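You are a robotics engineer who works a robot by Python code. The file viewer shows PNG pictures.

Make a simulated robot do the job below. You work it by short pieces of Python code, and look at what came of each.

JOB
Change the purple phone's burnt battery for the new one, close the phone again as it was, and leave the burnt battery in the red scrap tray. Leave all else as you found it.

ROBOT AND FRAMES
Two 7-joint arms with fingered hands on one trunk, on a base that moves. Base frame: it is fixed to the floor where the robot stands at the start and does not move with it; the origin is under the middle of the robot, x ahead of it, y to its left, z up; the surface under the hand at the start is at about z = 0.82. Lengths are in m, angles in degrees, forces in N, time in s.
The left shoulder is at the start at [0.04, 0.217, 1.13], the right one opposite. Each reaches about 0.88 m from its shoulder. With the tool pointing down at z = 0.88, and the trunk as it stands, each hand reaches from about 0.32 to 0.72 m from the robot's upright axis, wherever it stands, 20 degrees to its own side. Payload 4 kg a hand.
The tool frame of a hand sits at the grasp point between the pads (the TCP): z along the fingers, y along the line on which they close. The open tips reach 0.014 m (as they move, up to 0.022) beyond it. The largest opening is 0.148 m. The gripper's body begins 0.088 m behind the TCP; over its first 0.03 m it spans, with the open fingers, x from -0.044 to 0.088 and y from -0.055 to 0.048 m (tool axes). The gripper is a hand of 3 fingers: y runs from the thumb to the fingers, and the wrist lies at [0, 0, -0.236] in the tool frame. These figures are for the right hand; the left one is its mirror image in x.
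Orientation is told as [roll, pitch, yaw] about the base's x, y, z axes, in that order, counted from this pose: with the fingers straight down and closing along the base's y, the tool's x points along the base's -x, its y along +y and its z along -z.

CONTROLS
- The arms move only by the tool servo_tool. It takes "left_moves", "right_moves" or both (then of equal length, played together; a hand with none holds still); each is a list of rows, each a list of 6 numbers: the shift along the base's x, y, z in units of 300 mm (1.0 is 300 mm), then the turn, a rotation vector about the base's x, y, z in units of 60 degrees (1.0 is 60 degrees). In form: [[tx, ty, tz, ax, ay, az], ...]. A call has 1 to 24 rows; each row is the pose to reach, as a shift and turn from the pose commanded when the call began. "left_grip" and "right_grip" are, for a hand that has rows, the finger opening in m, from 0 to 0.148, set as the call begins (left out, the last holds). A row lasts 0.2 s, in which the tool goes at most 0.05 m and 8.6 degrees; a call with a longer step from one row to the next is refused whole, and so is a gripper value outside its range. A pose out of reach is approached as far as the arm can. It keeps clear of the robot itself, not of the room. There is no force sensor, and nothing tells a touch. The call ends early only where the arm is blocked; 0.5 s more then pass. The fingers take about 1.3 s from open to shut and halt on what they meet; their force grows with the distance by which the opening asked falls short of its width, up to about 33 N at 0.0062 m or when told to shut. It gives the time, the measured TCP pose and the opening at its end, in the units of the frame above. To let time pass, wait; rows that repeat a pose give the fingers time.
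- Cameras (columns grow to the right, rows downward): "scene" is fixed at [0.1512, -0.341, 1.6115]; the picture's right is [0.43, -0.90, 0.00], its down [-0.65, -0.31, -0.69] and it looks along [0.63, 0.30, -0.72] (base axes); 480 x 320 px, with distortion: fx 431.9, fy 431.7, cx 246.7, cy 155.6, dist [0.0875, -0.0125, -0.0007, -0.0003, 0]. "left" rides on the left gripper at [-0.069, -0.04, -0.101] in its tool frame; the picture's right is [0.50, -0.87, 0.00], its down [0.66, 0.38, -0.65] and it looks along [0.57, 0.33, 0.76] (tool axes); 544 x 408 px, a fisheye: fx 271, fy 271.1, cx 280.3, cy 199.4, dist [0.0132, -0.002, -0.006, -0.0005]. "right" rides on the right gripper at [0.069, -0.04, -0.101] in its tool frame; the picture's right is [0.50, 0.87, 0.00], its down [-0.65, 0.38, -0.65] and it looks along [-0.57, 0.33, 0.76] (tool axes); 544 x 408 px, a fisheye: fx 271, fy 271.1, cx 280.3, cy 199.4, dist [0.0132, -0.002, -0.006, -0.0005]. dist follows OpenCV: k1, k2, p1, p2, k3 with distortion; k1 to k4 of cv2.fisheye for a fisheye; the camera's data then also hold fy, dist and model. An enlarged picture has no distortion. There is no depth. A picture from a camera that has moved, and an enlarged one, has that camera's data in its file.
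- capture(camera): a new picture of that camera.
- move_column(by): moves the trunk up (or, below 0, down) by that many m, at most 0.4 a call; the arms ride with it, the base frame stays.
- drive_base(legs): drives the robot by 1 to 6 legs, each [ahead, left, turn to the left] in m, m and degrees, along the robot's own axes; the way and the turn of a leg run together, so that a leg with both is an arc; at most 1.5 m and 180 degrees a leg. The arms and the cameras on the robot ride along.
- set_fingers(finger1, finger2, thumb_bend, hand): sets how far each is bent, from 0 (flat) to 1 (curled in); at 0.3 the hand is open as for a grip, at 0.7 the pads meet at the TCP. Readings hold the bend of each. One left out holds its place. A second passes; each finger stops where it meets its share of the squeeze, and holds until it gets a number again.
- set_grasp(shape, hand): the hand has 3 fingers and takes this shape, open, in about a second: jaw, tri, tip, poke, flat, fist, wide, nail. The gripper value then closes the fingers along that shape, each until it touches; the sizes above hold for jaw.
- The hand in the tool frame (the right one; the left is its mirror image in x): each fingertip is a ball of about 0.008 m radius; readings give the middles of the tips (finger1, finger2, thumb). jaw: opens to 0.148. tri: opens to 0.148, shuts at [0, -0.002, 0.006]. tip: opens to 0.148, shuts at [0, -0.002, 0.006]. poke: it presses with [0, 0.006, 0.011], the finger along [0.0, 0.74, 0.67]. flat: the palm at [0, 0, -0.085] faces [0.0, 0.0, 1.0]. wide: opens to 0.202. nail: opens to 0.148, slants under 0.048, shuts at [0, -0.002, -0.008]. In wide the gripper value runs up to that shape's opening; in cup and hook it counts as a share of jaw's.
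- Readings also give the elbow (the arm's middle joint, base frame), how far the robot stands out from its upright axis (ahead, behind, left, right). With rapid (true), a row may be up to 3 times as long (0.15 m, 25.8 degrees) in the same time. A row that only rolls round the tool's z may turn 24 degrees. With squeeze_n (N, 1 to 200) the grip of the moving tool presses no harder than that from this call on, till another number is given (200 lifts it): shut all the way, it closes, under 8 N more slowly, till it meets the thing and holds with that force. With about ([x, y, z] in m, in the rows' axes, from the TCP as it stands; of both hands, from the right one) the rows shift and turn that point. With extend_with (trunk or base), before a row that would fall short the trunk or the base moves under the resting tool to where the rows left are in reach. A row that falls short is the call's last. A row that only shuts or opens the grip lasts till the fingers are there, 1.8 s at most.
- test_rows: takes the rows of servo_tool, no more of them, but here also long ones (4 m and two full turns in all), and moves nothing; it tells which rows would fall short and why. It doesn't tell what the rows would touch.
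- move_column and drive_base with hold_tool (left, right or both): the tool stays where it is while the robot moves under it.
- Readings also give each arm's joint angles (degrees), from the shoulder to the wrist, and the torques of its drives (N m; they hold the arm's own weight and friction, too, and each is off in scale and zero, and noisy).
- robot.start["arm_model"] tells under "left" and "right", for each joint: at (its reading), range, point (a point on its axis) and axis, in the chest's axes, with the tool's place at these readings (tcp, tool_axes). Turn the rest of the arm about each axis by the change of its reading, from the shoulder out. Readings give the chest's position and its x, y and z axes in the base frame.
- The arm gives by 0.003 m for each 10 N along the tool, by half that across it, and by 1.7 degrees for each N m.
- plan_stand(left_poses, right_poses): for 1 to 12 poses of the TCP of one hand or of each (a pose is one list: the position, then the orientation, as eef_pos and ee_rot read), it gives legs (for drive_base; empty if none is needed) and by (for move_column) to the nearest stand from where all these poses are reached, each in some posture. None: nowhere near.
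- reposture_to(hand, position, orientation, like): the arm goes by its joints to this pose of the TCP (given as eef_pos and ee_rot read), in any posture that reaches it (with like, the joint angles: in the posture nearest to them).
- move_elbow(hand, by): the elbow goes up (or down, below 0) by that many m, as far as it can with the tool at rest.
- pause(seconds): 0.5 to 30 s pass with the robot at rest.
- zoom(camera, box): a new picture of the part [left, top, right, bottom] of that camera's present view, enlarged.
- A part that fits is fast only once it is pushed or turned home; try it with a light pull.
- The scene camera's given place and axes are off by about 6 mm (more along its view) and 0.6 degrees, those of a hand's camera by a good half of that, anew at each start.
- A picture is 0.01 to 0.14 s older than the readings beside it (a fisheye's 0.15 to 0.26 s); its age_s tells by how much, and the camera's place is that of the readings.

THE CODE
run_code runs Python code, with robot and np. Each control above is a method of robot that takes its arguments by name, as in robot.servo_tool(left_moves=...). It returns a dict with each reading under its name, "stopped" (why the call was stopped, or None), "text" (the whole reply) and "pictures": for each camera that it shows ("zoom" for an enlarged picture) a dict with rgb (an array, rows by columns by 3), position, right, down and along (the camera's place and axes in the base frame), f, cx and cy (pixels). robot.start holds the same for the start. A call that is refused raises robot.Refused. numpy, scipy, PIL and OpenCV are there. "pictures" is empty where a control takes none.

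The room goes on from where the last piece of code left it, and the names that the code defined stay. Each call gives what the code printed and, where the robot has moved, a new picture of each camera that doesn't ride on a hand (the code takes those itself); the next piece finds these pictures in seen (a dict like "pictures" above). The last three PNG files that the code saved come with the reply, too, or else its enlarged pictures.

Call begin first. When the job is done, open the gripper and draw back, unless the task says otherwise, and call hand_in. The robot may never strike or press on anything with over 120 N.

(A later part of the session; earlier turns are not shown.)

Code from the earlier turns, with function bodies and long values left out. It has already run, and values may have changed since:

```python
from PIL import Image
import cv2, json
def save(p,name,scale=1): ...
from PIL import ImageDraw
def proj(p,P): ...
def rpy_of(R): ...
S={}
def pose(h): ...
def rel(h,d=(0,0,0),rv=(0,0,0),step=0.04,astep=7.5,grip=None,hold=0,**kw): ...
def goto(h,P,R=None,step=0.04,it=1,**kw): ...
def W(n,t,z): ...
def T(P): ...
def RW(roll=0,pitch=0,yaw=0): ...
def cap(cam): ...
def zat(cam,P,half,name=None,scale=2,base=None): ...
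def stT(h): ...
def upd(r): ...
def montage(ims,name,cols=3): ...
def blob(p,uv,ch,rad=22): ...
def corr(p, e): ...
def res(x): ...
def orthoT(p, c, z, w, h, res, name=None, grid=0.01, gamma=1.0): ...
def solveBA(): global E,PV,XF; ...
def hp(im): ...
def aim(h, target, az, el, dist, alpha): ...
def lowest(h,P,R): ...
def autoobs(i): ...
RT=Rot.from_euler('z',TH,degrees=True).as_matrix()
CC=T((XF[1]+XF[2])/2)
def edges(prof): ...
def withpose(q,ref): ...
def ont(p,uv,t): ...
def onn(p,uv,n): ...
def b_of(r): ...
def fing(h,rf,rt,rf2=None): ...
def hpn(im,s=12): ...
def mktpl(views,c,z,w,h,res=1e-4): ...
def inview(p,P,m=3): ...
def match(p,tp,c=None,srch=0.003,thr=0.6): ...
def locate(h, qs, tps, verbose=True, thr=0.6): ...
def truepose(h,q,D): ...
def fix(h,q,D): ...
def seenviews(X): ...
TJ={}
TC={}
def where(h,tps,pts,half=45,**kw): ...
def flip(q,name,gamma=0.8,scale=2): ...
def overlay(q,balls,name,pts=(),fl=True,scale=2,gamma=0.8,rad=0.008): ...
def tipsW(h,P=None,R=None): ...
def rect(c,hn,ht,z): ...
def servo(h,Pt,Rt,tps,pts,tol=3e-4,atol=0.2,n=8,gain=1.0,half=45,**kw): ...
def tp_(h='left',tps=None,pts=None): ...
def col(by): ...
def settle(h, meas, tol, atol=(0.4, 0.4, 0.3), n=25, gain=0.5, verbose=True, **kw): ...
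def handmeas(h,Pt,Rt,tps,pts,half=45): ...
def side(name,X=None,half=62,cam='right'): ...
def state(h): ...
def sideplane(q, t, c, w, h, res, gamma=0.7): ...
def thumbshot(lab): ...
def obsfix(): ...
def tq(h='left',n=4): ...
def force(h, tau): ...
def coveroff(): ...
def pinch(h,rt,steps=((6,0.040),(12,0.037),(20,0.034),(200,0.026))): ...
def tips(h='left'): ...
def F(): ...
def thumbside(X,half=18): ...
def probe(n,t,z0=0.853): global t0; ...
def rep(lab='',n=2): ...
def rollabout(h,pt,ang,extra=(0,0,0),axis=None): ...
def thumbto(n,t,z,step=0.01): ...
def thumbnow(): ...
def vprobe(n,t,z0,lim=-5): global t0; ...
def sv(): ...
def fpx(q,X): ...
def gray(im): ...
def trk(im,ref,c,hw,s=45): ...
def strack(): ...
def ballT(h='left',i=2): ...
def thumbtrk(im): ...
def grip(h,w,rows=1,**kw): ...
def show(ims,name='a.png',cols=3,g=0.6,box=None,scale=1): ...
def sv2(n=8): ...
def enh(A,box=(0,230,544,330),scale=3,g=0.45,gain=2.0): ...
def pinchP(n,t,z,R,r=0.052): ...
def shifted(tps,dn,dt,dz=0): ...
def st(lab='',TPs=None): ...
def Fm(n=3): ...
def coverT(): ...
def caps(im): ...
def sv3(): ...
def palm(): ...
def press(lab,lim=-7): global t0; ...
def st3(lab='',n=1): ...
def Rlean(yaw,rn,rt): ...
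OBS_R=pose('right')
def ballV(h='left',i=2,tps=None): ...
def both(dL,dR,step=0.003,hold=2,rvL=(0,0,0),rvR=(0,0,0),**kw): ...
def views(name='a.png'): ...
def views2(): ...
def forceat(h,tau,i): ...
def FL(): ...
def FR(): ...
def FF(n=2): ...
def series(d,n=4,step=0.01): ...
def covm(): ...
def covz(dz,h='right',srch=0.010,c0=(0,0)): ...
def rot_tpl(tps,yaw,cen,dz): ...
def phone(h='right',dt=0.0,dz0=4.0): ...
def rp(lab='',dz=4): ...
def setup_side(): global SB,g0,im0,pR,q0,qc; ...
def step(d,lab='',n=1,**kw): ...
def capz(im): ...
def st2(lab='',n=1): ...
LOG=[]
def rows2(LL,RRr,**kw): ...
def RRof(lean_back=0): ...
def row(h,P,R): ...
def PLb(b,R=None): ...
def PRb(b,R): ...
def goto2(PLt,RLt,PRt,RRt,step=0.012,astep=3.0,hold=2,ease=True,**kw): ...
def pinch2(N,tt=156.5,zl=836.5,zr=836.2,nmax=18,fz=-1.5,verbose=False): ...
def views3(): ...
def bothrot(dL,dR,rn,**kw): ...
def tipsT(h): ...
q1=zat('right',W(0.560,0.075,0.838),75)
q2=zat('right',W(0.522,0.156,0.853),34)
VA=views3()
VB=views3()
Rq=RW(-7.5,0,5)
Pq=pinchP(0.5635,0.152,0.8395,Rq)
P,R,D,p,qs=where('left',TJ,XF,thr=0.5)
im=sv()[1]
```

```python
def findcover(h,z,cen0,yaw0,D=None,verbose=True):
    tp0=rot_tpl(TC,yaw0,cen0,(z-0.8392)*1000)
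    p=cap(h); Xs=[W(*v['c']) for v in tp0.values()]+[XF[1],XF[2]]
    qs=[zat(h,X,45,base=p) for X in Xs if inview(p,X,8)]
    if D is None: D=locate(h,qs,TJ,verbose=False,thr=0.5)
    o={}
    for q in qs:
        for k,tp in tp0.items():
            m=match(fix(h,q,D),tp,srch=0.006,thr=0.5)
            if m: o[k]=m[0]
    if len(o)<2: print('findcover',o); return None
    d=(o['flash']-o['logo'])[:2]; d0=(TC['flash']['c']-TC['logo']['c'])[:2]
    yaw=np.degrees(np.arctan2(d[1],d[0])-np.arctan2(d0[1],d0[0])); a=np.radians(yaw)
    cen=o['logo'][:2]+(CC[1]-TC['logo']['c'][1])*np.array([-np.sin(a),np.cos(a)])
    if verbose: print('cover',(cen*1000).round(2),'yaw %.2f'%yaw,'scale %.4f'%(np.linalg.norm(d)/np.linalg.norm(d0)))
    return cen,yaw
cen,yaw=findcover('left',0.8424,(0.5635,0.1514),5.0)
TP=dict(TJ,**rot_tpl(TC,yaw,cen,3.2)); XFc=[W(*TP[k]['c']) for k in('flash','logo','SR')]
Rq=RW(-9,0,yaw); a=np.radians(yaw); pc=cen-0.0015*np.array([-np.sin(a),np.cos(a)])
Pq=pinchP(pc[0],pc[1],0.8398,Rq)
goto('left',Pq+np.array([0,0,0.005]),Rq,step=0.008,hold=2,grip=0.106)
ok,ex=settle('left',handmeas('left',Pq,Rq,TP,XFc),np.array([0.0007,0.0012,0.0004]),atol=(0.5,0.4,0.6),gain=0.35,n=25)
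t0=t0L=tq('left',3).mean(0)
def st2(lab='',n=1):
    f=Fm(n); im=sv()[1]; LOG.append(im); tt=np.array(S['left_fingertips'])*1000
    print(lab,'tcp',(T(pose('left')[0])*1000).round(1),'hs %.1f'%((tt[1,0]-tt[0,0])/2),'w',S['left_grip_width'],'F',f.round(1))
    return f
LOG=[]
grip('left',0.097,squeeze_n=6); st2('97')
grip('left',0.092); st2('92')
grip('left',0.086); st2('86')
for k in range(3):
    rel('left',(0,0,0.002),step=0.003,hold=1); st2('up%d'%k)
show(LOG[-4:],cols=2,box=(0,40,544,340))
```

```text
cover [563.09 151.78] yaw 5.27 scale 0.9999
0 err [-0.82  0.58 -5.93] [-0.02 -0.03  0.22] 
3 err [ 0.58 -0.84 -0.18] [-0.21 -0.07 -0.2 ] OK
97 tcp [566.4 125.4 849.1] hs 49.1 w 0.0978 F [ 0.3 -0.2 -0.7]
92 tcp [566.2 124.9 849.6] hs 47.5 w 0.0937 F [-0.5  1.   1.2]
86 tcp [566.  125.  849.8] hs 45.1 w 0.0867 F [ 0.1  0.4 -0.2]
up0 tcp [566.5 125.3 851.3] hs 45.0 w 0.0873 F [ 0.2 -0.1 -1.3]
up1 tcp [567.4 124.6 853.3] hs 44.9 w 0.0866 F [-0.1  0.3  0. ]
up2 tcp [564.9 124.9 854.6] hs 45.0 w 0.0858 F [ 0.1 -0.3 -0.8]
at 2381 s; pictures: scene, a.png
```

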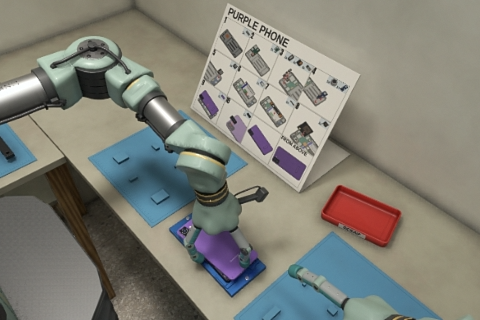

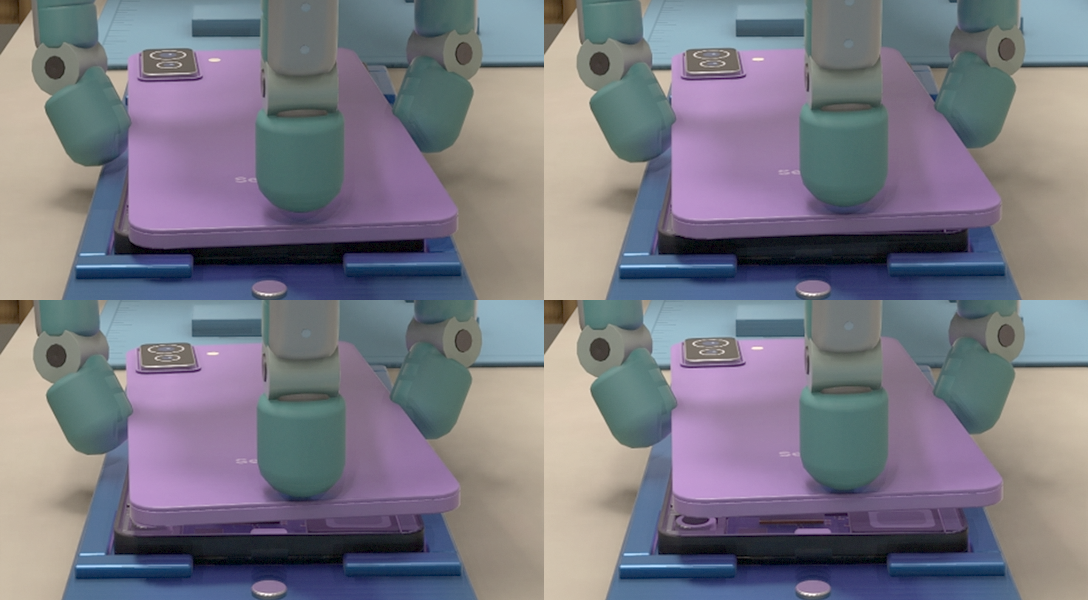

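```python
rel('left',(0,0,0.008),step=0.003,hold=1)
def handpix(h,boxes):
    return [np.asarray(robot.zoom(camera=h,box=[float(x) for x in b])['pictures']['zoom']['rgb']).astype(np.uint8) for b in boxes]
p=cap('left'); dzc=np.array([0,0,0.0135])
BX=[]
for k in('flash','logo'):
    u,v=proj(corr(p,E['left']),W(*TP[k]['c'])+dzc); BX.append([u-45,v-45,u+45,v+45])
H0=handpix('left',BX)
def slip():
    H=handpix('left',BX); return [np.round(trk(gray(a),gray(b),(272,272),(150,150),s=100)[0],1).tolist() for a,b in zip(H,H0)]
for k in range(3):
    upd(robot.pause(seconds=1.5)); print(S['time'],slip(),S['left_grip_width'])
LOG=[]; st2()
show([LOG[0][20:340],H0[0][100:420],H0[1][100:420]],cols=3)
```

```text
2383.6 [[-5.199999809265137, 6.900000095367432], [-4.599999904632568, -15.100000381469727]] 0.0861
2385.1 [[0.10000000149011612, 1.7999999523162842], [-2.299999952316284, -1.899999976158142]] 0.0863
2386.6 [[2.0, 5.800000190734863], [-1.7000000476837158, -7.400000095367432]] 0.0858
 tcp [566.4 126.8 863.5] hs 44.5 w 0.0858 F [0.1 0.5 0.4]
at 2387 s; pictures: scene, a.png
```

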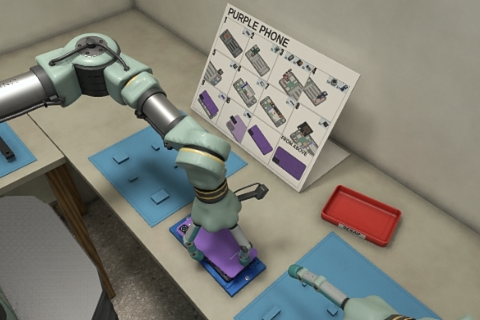

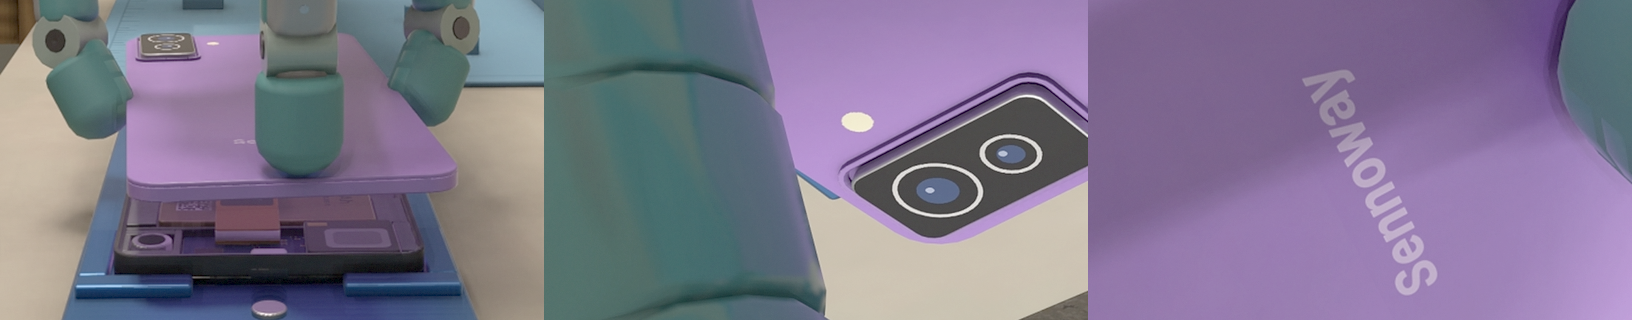

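```python
def smooth(h,P,R,step=0.012,astep=2.5,hold=1,**kw):
    a=np.array(row(h,P,R)); n=max(1,int(np.ceil(np.linalg.norm(a[:3])*0.3/step)),int(np.ceil(np.linalg.norm(a[3:])*60/astep)))
    s=np.arange(1,n+1)/n
    if n>3: s=0.4*s+0.6*(1-np.cos(np.pi*s))/2
    s0=0;i=0
    while i<n:
        ch=list(s[i:i+24-hold]); i+=len(ch); ch+=[ch[-1]]*hold
        r=upd(robot.servo_tool(**{h+'_moves':[[float(x) for x in a*(k-s0)] for k in ch]},**kw)); s0=ch[-1]
        if r.get('stopped'): break
    return r
Rk=RW(-9,0,0); Pk=pinchP(0.5565,0.428,0.8327,Rk)
smooth('left',Pk+np.array([0,0,0.024]),Rk,step=0.0135)
print(slip(),S['left_grip_width'])
smooth('left',Pk+np.array([0,0,0.007]),Rk,step=0.005)
print(slip(),S['left_grip_width']); stT('left')
zat('scene',W(0.556,0.43,0.835),55,'a.png'); save(cap('left'),'b.png',2)
q=zat('right',W(0.556,0.36,0.835),33); flip(q,'c.png',scale=1)
```

```text
[[-1.0, 4.5], [-2.0999999046325684, -2.700000047683716]] 0.0858
[[3.5999999046325684, -2.0], [100.0, -20.6]] 0.0861
left ntz [0.5561 0.4009 0.8496] rpyT [-8.8   0.3  -0.18] w 0.0861 q [95.0, 44.8, -107.9, 116.4, -112.6, 79.4, -42.3] t 2393.5
at 2393 s; pictures: scene, a.png, b.png, c.png
```

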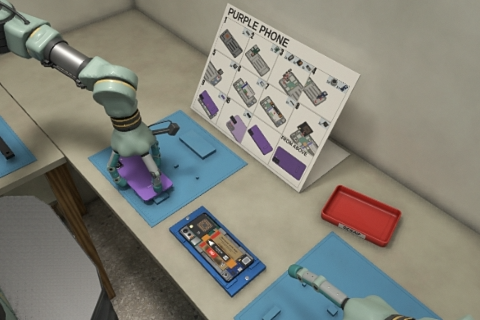

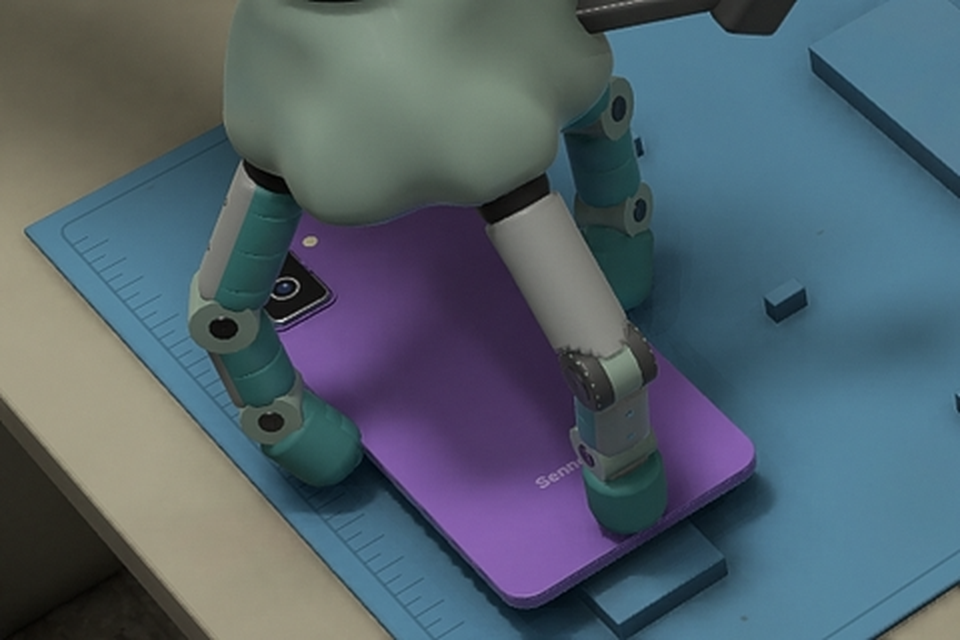

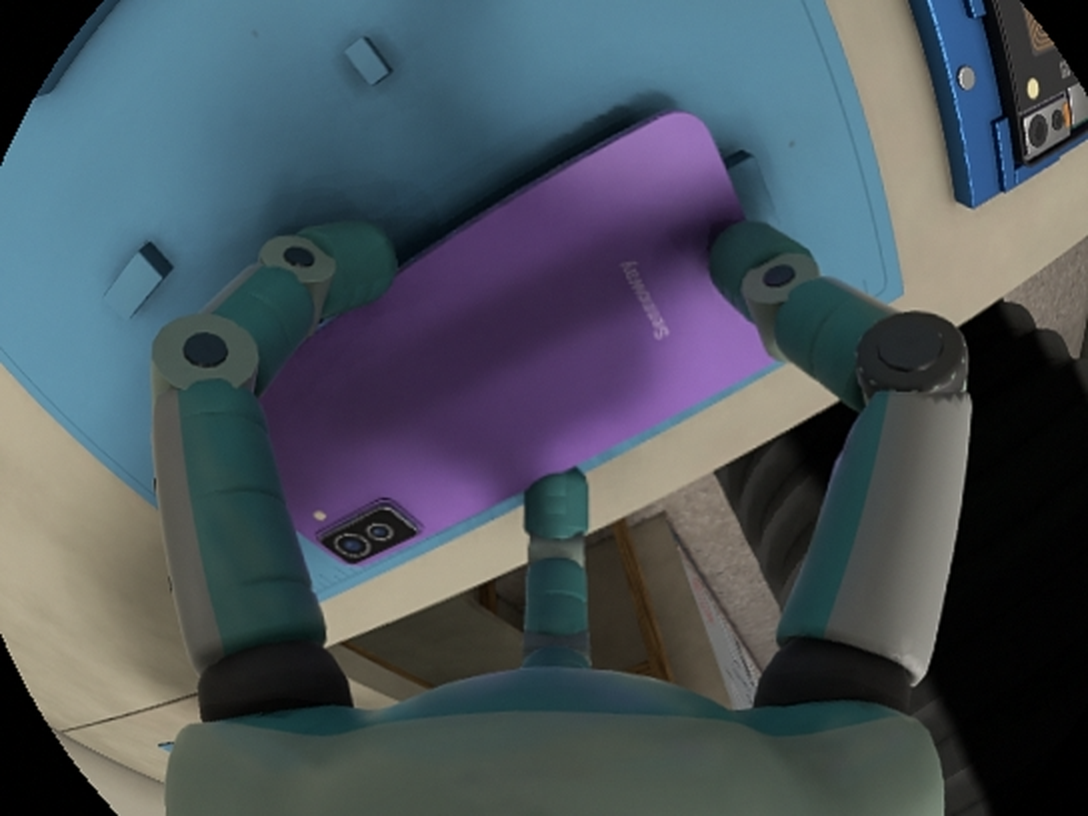

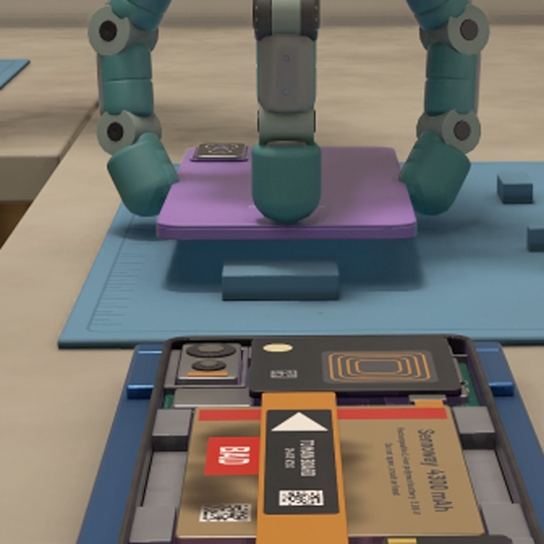

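```python
smooth('left',Pk+np.array([0,0,0.002]),Rk,step=0.0025)
smooth('left',Pk+np.array([0,0,-0.0003]),Rk,step=0.0015,hold=2)
q=zat('right',W(0.556,0.36,0.835),33); A=np.asarray(q['rgb'])[::-1,::-1]
grip('left',0.100); grip('left',0.112)
rel('left',(0,0,0.04),step=0.008)
q=zat('right',W(0.556,0.36,0.835),33); B=np.asarray(q['rgb'])[::-1,::-1]
show([A,B],cols=2,g=0.8,box=(0,60,544,360))
rel('left',(0,0,0.03),grip=0.148,squeeze_n=200)
P,R=aim('left',W(0.5635,0.1535,0.836),180,80,0.17,22)
print((T(P)*1000).round(0),rpy_of(RT.T@R).round(1)); print(robot.test_rows(left_moves=[row('left',P,R)])['text'][:400])
```

```text
[536. 154. 888.] [ -6.1 -10.4  30.6]
every row is in reach
left fingertips at the last pose, as now bent (base frame): [[0.621, -0.005, 0.891], [0.483, -0.026, 0.865], [0.568, -0.137, 0.891]]
at 2401 s; pictures: scene, a.png
```

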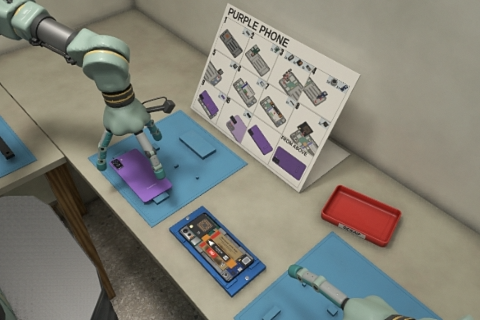

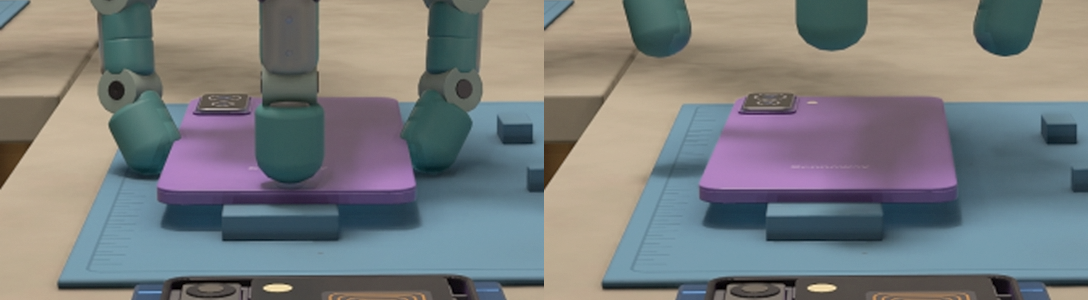

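```python
P=P+np.array([0,0,0.01])
smooth('left',P+np.array([0,0,0.02]),R,step=0.03,astep=6); smooth('left',P,R,step=0.01,hold=2); upd(robot.pause(seconds=0.5))
def survey(h,pts,half=40,thr=0.5):
    p=cap(h); qs=[zat(h,X,half,base=p) for X in (XF[1],XF[2]) if inview(p,X,8)]
    D=locate(h,qs,TJ,thr=thr)
    return fix(h,p,D),[fix(h,zat(h,X,half,base=p),D) for X in pts if inview(p,X,8)],D
PTS=[W(n_,t_,0.837) for n_ in(0.545,0.582) for t_ in(0.090,0.122,0.154,0.186,0.218)]
def mosaic(views,c,z,w,h,res,name=None,grid=0.01,gamma=0.7):
    Wd=int(round(w/res));H=int(round(h/res)); acc=np.zeros((H,Wd,3)); ws=np.zeros((H,Wd))
    u,v=np.meshgrid(np.arange(Wd),np.arange(H)); Pw=np.stack([c[0]-(v-H/2)*res,c[1]-(u-Wd/2)*res,np.full(u.shape,z)],-1)@RT.T
    for i,p in enumerate(views):
        uv=proj(p,Pw).astype(np.float32); hh,ww=p['rgb'].shape[:2]
        wgt=np.clip(np.minimum(np.minimum(uv[...,0],ww-1-uv[...,0]),np.minimum(uv[...,1],hh-1-uv[...,1])),0,None)*(1e-4 if p['f']<400 else 1)
        acc+=cv2.remap(np.asarray(p['rgb']).astype(np.float32),uv[...,0],uv[...,1],cv2.INTER_CUBIC)*wgt[...,None]; ws+=wgt
    im=np.clip(acc/np.maximum(ws,1e-9)[...,None],0,255); im=((im/255.)**gamma*255).astype(np.uint8)
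    if grid:
        I=Image.fromarray(im); D=ImageDraw.Draw(I,'RGBA')
        for k in range(int(np.ceil((c[0]-h/2)/grid)),int(np.floor((c[0]+h/2)/grid))+1):
            vv=H/2-(k*grid-c[0])/res; D.line([(0,vv),(Wd,vv)],fill=(255,255,0,45)); D.text((2,vv),'%.0f'%(k*grid*1000),fill=(255,60,60,255))
        for k in range(int(np.ceil((c[1]-w/2)/grid)),int(np.floor((c[1]+w/2)/grid))+1):
            uu=Wd/2-(k*grid-c[1])/res; D.line([(uu,0),(uu,H)],fill=(255,255,0,45)); D.text((uu+2,2),'%.0f'%(k*grid*1000),fill=(255,60,60,255))
        im=np.array(I)
    if name: Image.fromarray(im).save(name)
    return im
V1=survey('left',PTS); print((T(V1[0]['position'])*1000).round(1))
mosaic([V1[0]]+V1[1],(0.5635,0.1535),0.837,0.18,0.09,0.0001,'a.png');
```

```text
locate left [('SL', 0.73), ('SR', 0.78)] rms mm 0.005
[ 593.8  152.1 1015.9]
at 2405 s; pictures: scene, a.png
```

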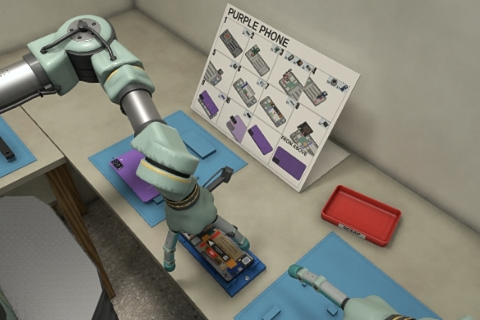

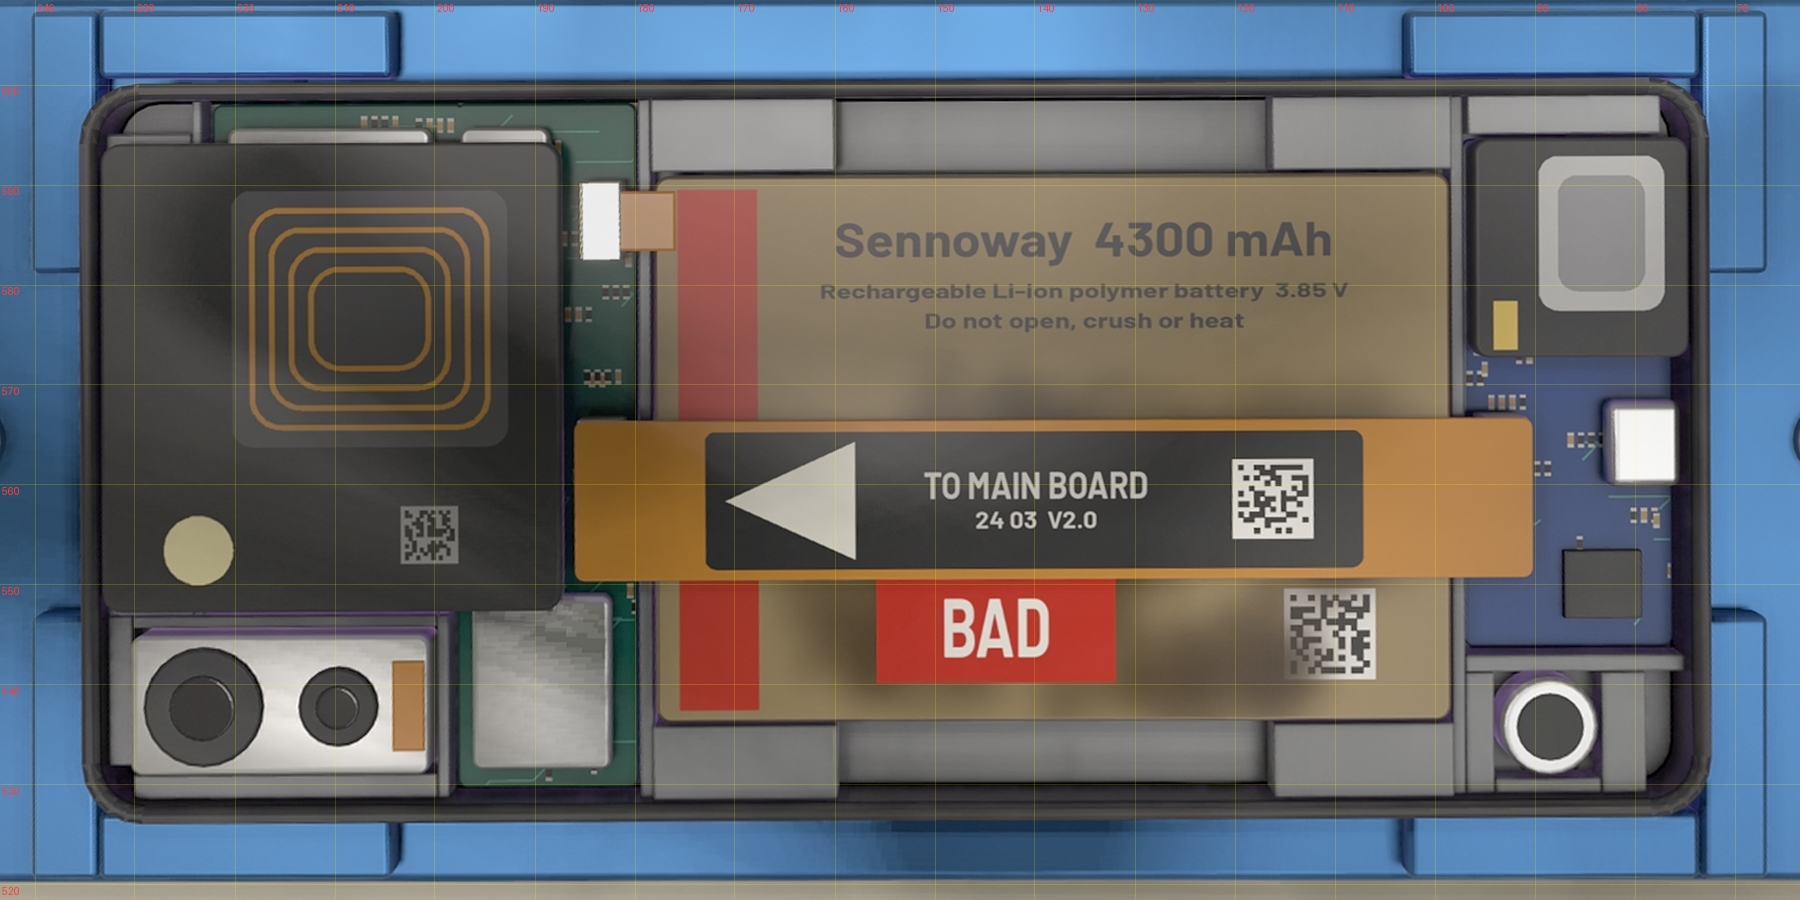

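```python
P,R=aim('left',W(0.5635,0.140,0.836),180,40,0.175,22)
print((T(P)*1000).round(0),rpy_of(RT.T@R).round(1),[(T(P+R@b)*1000).round(0).tolist() for b in np.array([[0.071,0.041,0.006],[-0.071,0.041,0.006],[0,-0.082,0.006]])])
P,R=aim('left',W(0.5635,0.140,0.836),180,42,0.20,8)
print((T(P)*1000).round(0),rpy_of(RT.T@R).round(1),[(T(P+R@b)*1000).round(0).tolist() for b in np.array([[0.071,0.041,0.006],[-0.071,0.041,0.006],[0,-0.082,0.006]])])
P,R=aim('left',W(0.5635,0.140,0.836),180,40,0.20,50)
print((T(P)*1000).round(0),rpy_of(RT.T@R).round(1),[(T(P+R@b)*1000).round(0).tolist() for b in np.array([[0.071,0.041,0.006],[-0.071,0.041,0.006],[0,-0.082,0.006]])])
qq=[zat('right',W(0.5635,t_,0.836),33) for t_ in (0.105,0.19)]
show([np.asarray(q['rgb'])[::-1,::-1] for q in qq],cols=1,g=0.6,box=(0,170,544,380),scale=3)
```

```text
[580. 140. 897.] [14.9 24.  33.2] [[505.0, 140.0, 930.0], [613.0, 211.0, 872.0], [613.0, 69.0, 872.0]]
[586. 140. 944.] [22.8 33.8 37. ] [[519.0, 140.0, 992.0], [614.0, 211.0, 913.0], [614.0, 69.0, 913.0]]
[637. 140. 864.] [ 0.  0. 30.] [[555.0, 140.0, 858.0], [678.0, 211.0, 858.0], [678.0, 69.0, 858.0]]
at 2405 s; pictures: a.png
```

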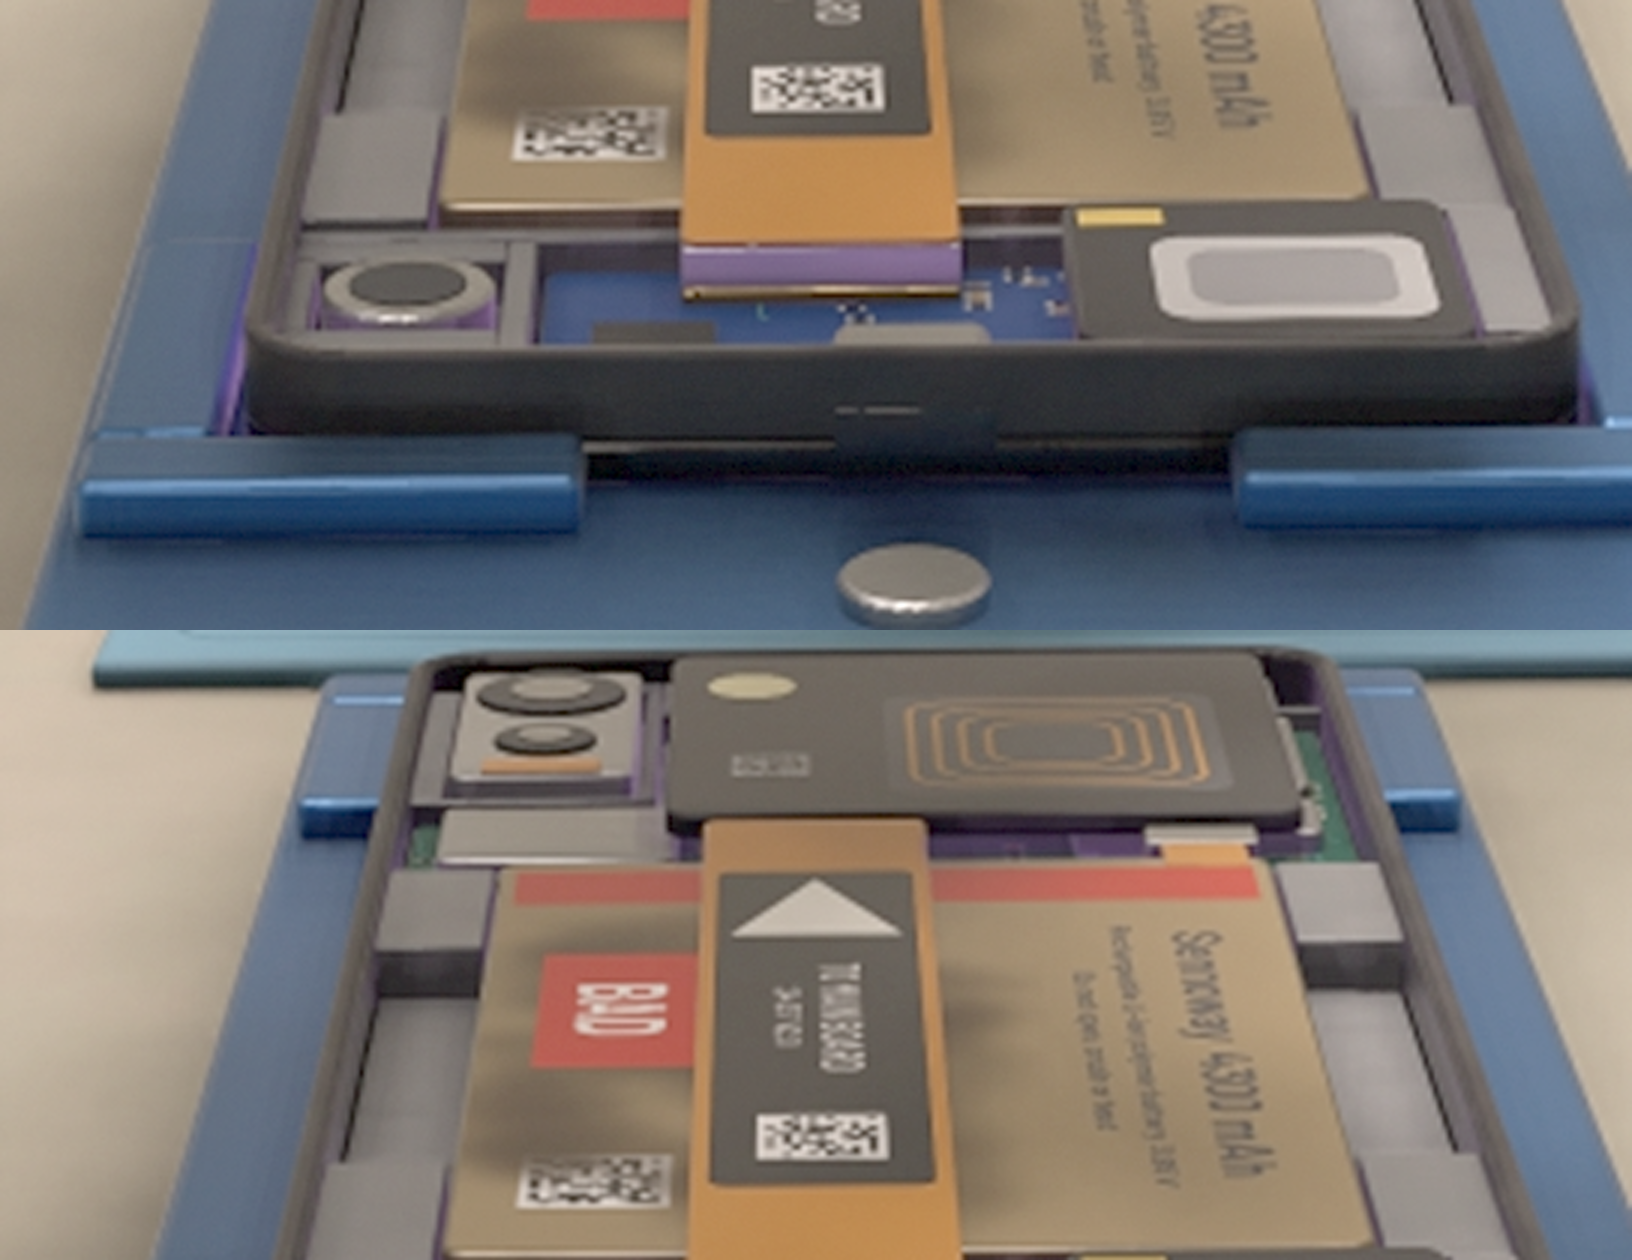

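```python
P,R=aim('left',W(0.5635,0.145,0.836),180,42,0.185,20)
smooth('left',P+np.array([0,0,0.02]),R,step=0.03,astep=6); smooth('left',P,R,step=0.01,hold=2); upd(robot.pause(seconds=0.5))
V2=survey('left',PTS); print((T(V2[0]['position'])*1000).round(1))
def hz(VA,VB,c,w,h,zr=(0.830,0.840),res=1e-4):
    best=[]
    for z in np.arange(zr[0],zr[1],0.0001):
        a=mosaic(VA,c,z,w,h,res,grid=0,gamma=1); b=mosaic(VB,c,z,w,h,res,grid=0,gamma=1)
        a=hpn(a); b=hpn(b); best.append((float((a*b).mean()/np.sqrt((a*a).mean()*(b*b).mean())),z))
    s,z=max(best); return round(z*1000,2),round(s,2)
A_=V1[1]; B_=V2[1]
for nm,c,w,h in(('batt text',(0.580,0.135),0.03,0.012),('BAD',(0.5455,0.143),0.012,0.008),('batt qr',(0.545,0.1105),0.009,0.008),('flex text',(0.558,0.140),0.024,0.009),('flex qr',(0.5585,0.116),0.009,0.009),('flex tri',(0.558,0.163),0.012,0.010),('coil',(0.577,0.206),0.022,0.022),('spk',(0.585,0.083),0.012,0.016),('subboard',(0.5675,0.093),0.006,0.003),('cam',(0.538,0.215),0.02,0.012)):
    print(nm,hz(A_,B_,c,w,h))
mosaic([V2[0]]+V2[1],(0.5635,0.1385),0.837,0.12,0.09,0.000075,'a.png');
```

```text
locate left [('SL', 0.52), ('SR', 0.74)] rms mm 0.006
[704.3 146.3 961.9]
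batt text (np.float64(837.1), 0.9)
BAD (np.float64(837.2), 0.98)
batt qr (np.float64(837.1), 0.96)
flex text (np.float64(837.8), 0.94)
flex qr (np.float64(837.7), 0.94)
flex tri (np.float64(837.9), 0.96)
coil (np.float64(838.0), 0.96)
spk (np.float64(837.8), 0.97)
subboard (np.float64(833.8), 0.7)
cam (np.float64(837.3), 0.72)
at 2410 s; pictures: scene, a.png
```

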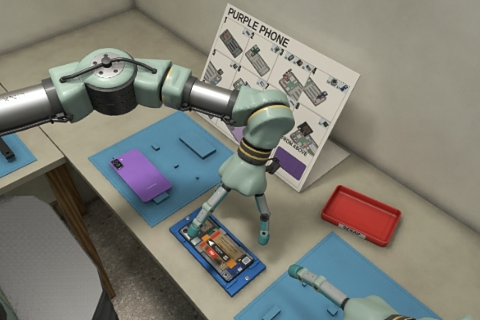

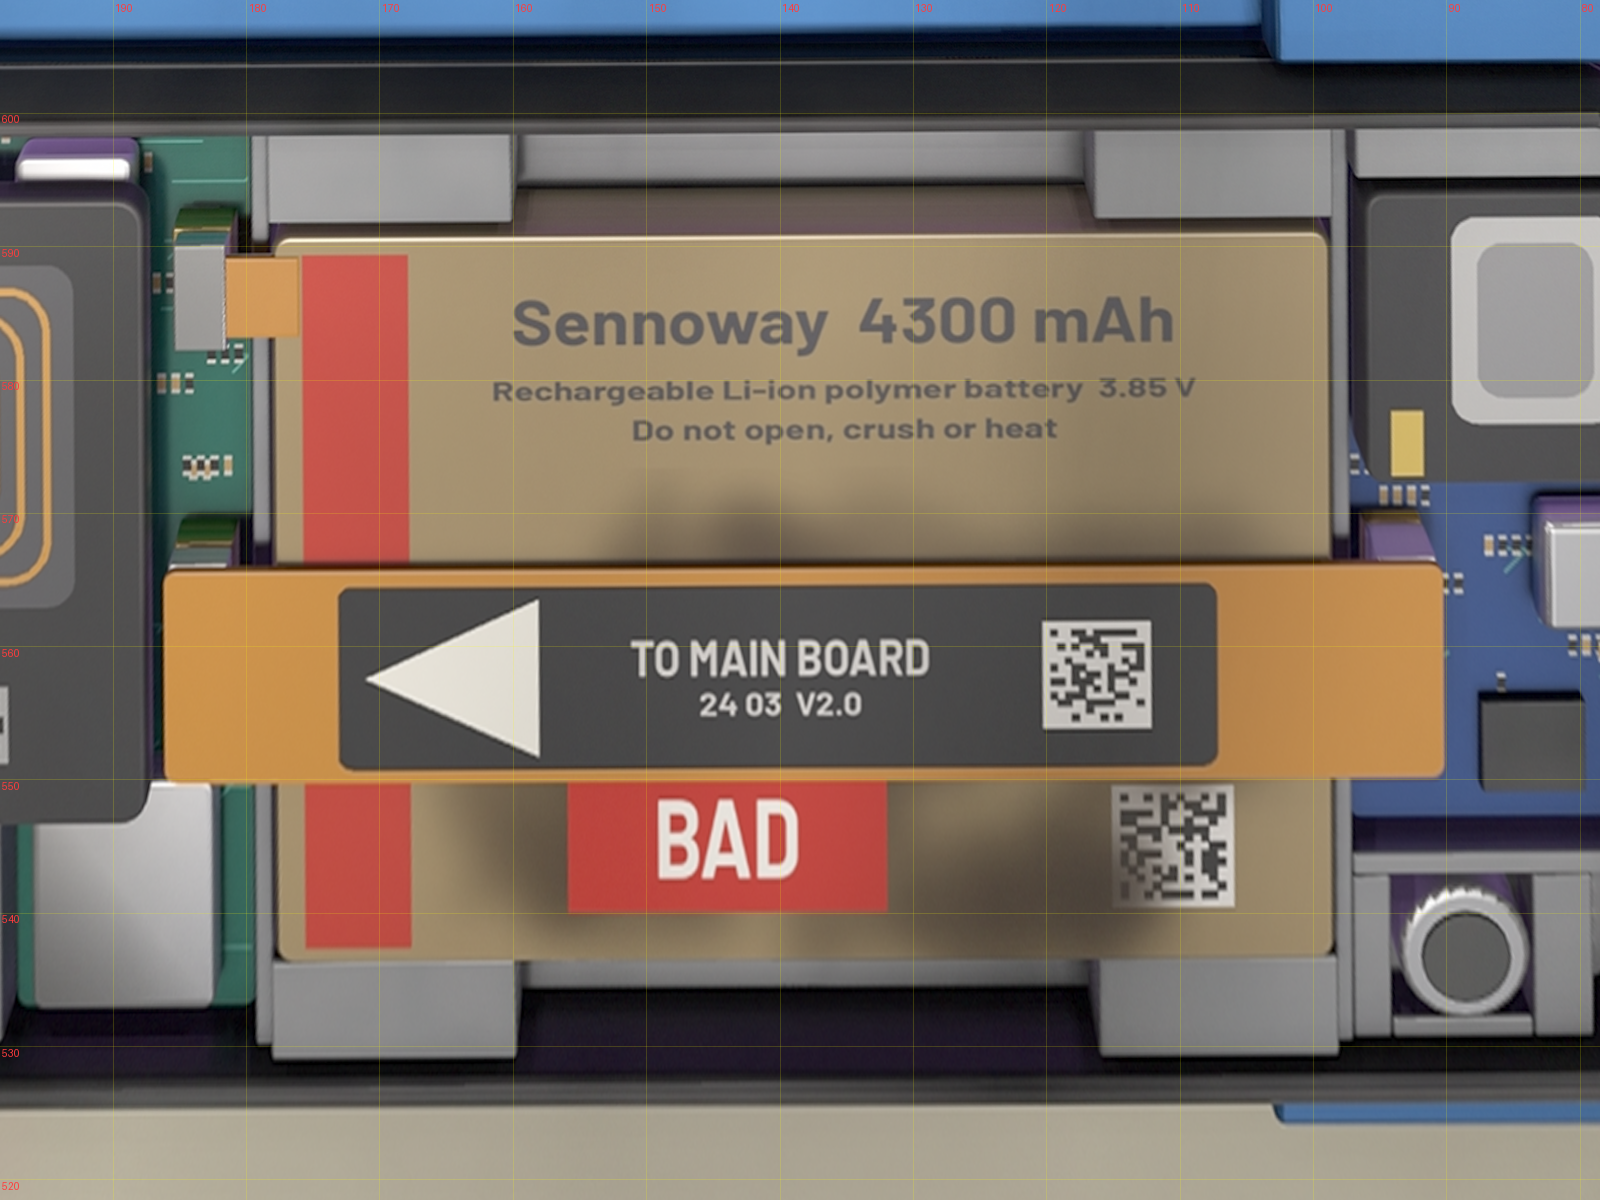

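```python
VTOP=V1; VOBL=V2
rel('left',(0,0,0.03))
Rq=RW(0,0,90)
smooth('left',W(0.5517,0.138,0.880),Rq,step=0.03,astep=6)
upd(robot.set_grasp(shape='nail',hand='left'))
grip('left',0.042,rows=6)
smooth('left',W(0.5517,0.138,0.845),Rq,step=0.008,hold=2)
print([(T(x)*1000).round(0).tolist() for x in tipsW('right')])
rel('right',W(-0.003,0.055,-0.012),step=0.015,hold=2); upd(robot.pause(seconds=0.5))
print([(T(x)*1000).round(0).tolist() for x in tipsW('right')]); tips()
pR=cap('right'); print((T(pR['position'])*1000).round(1))
q=zat('right',W(0.5635,0.138,0.845),48); flip(q,'a.png',gamma=0.65)
save(cap('left'),'b.png',2)
```

```text
[[494.0, -140.0, 911.0], [564.0, -51.0, 995.0], [635.0, -142.0, 911.0]]
[[490.0, -83.0, 897.0], [561.0, 6.0, 980.0], [632.0, -85.0, 897.0]]
nail [[-24.6, 14.5, -8.2], [24.7, 15.2, -7.9], [-0.2, -29.1, -7.9]] r [28.6 29.  29.1] [0.63, 0.62, 0.52] 0.0408
[ 560.4 -184.   947.8]
at 2422 s; pictures: scene, a.png, b.png
```

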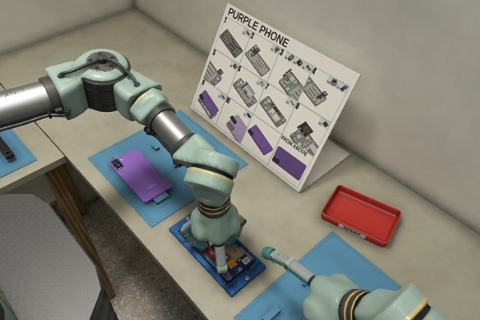

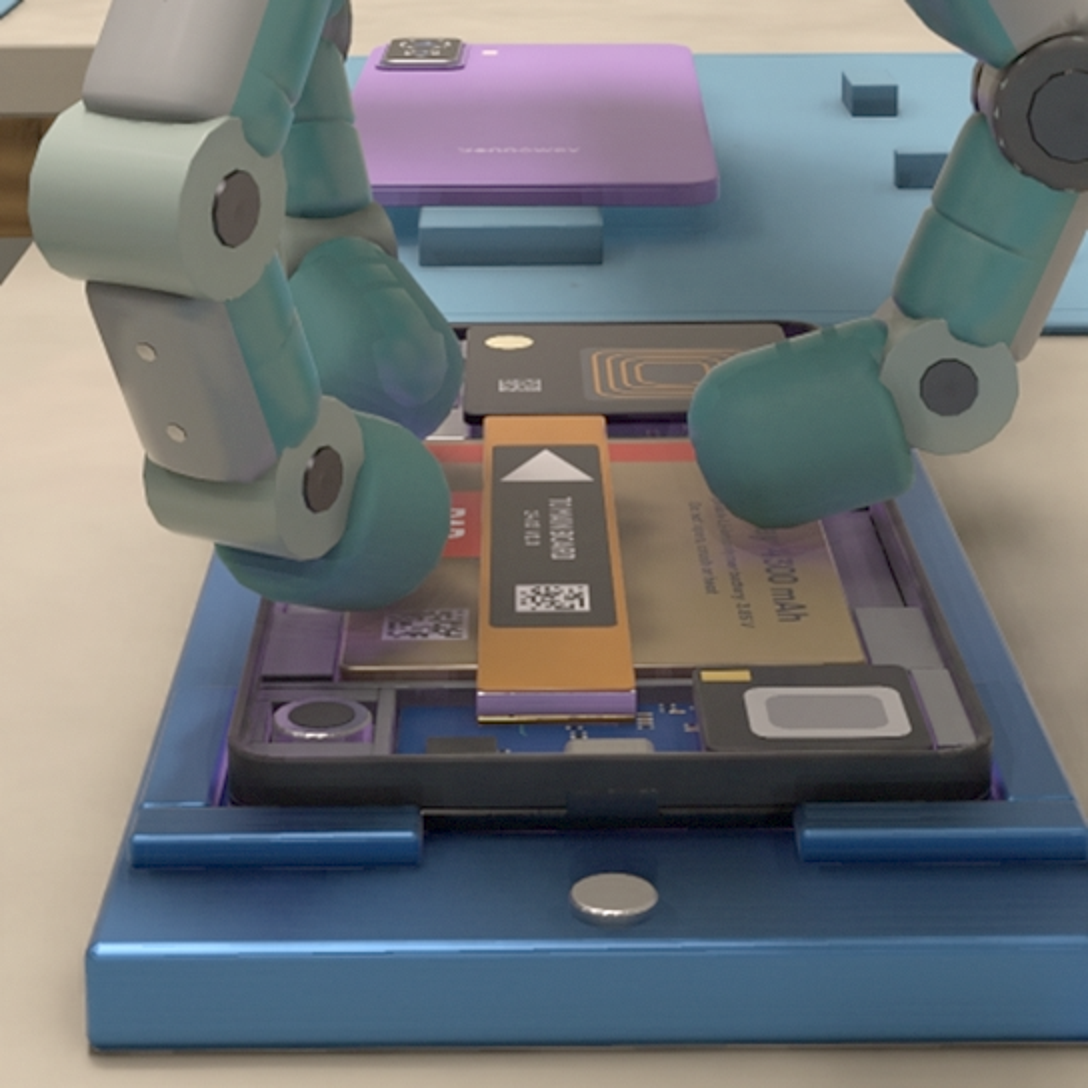

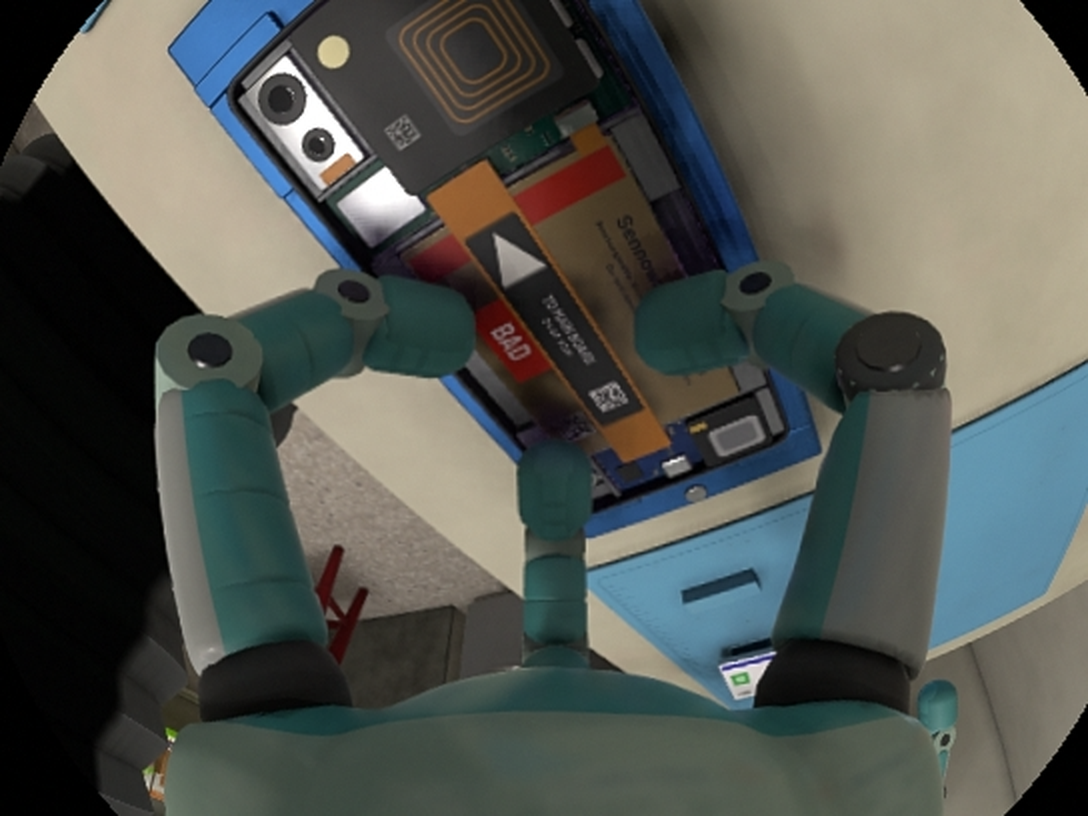

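```python
import inspect
stT('left'); stT('right'); tips('left'); print(tipsT('left'))
pl=cap('left'); pr=cap('right')
save(pl,'a.png',2); flip(pr,'b.png')
```

```text
left ntz [0.5547 0.1366 0.8448] rpyT [ 0.3  -0.2  89.72] w 0.0408 q [88.4, -1.0, -100.0, 89.4, -120.5, 96.1, 61.5] t 2422.1
right ntz [ 0.561  -0.058   0.9285] rpyT [ 25.4  -36.1   51.12] w 0.1476 q [67.6, 71.0, -68.4, 100.8, -83.0, 85.7, 28.0] t 2422.1
nail [[-24.6, 14.5, -8.2], [24.7, 15.2, -7.9], [-0.2, -29.1, -7.9]] r [28.6 29.  29.1] [0.63, 0.62, 0.52] 0.0408
[[540.4, 161.3, 853.2], [539.4, 112.0, 852.7], [583.8, 136.7, 852.5]]
at 2422 s; pictures: a.png, b.png
```

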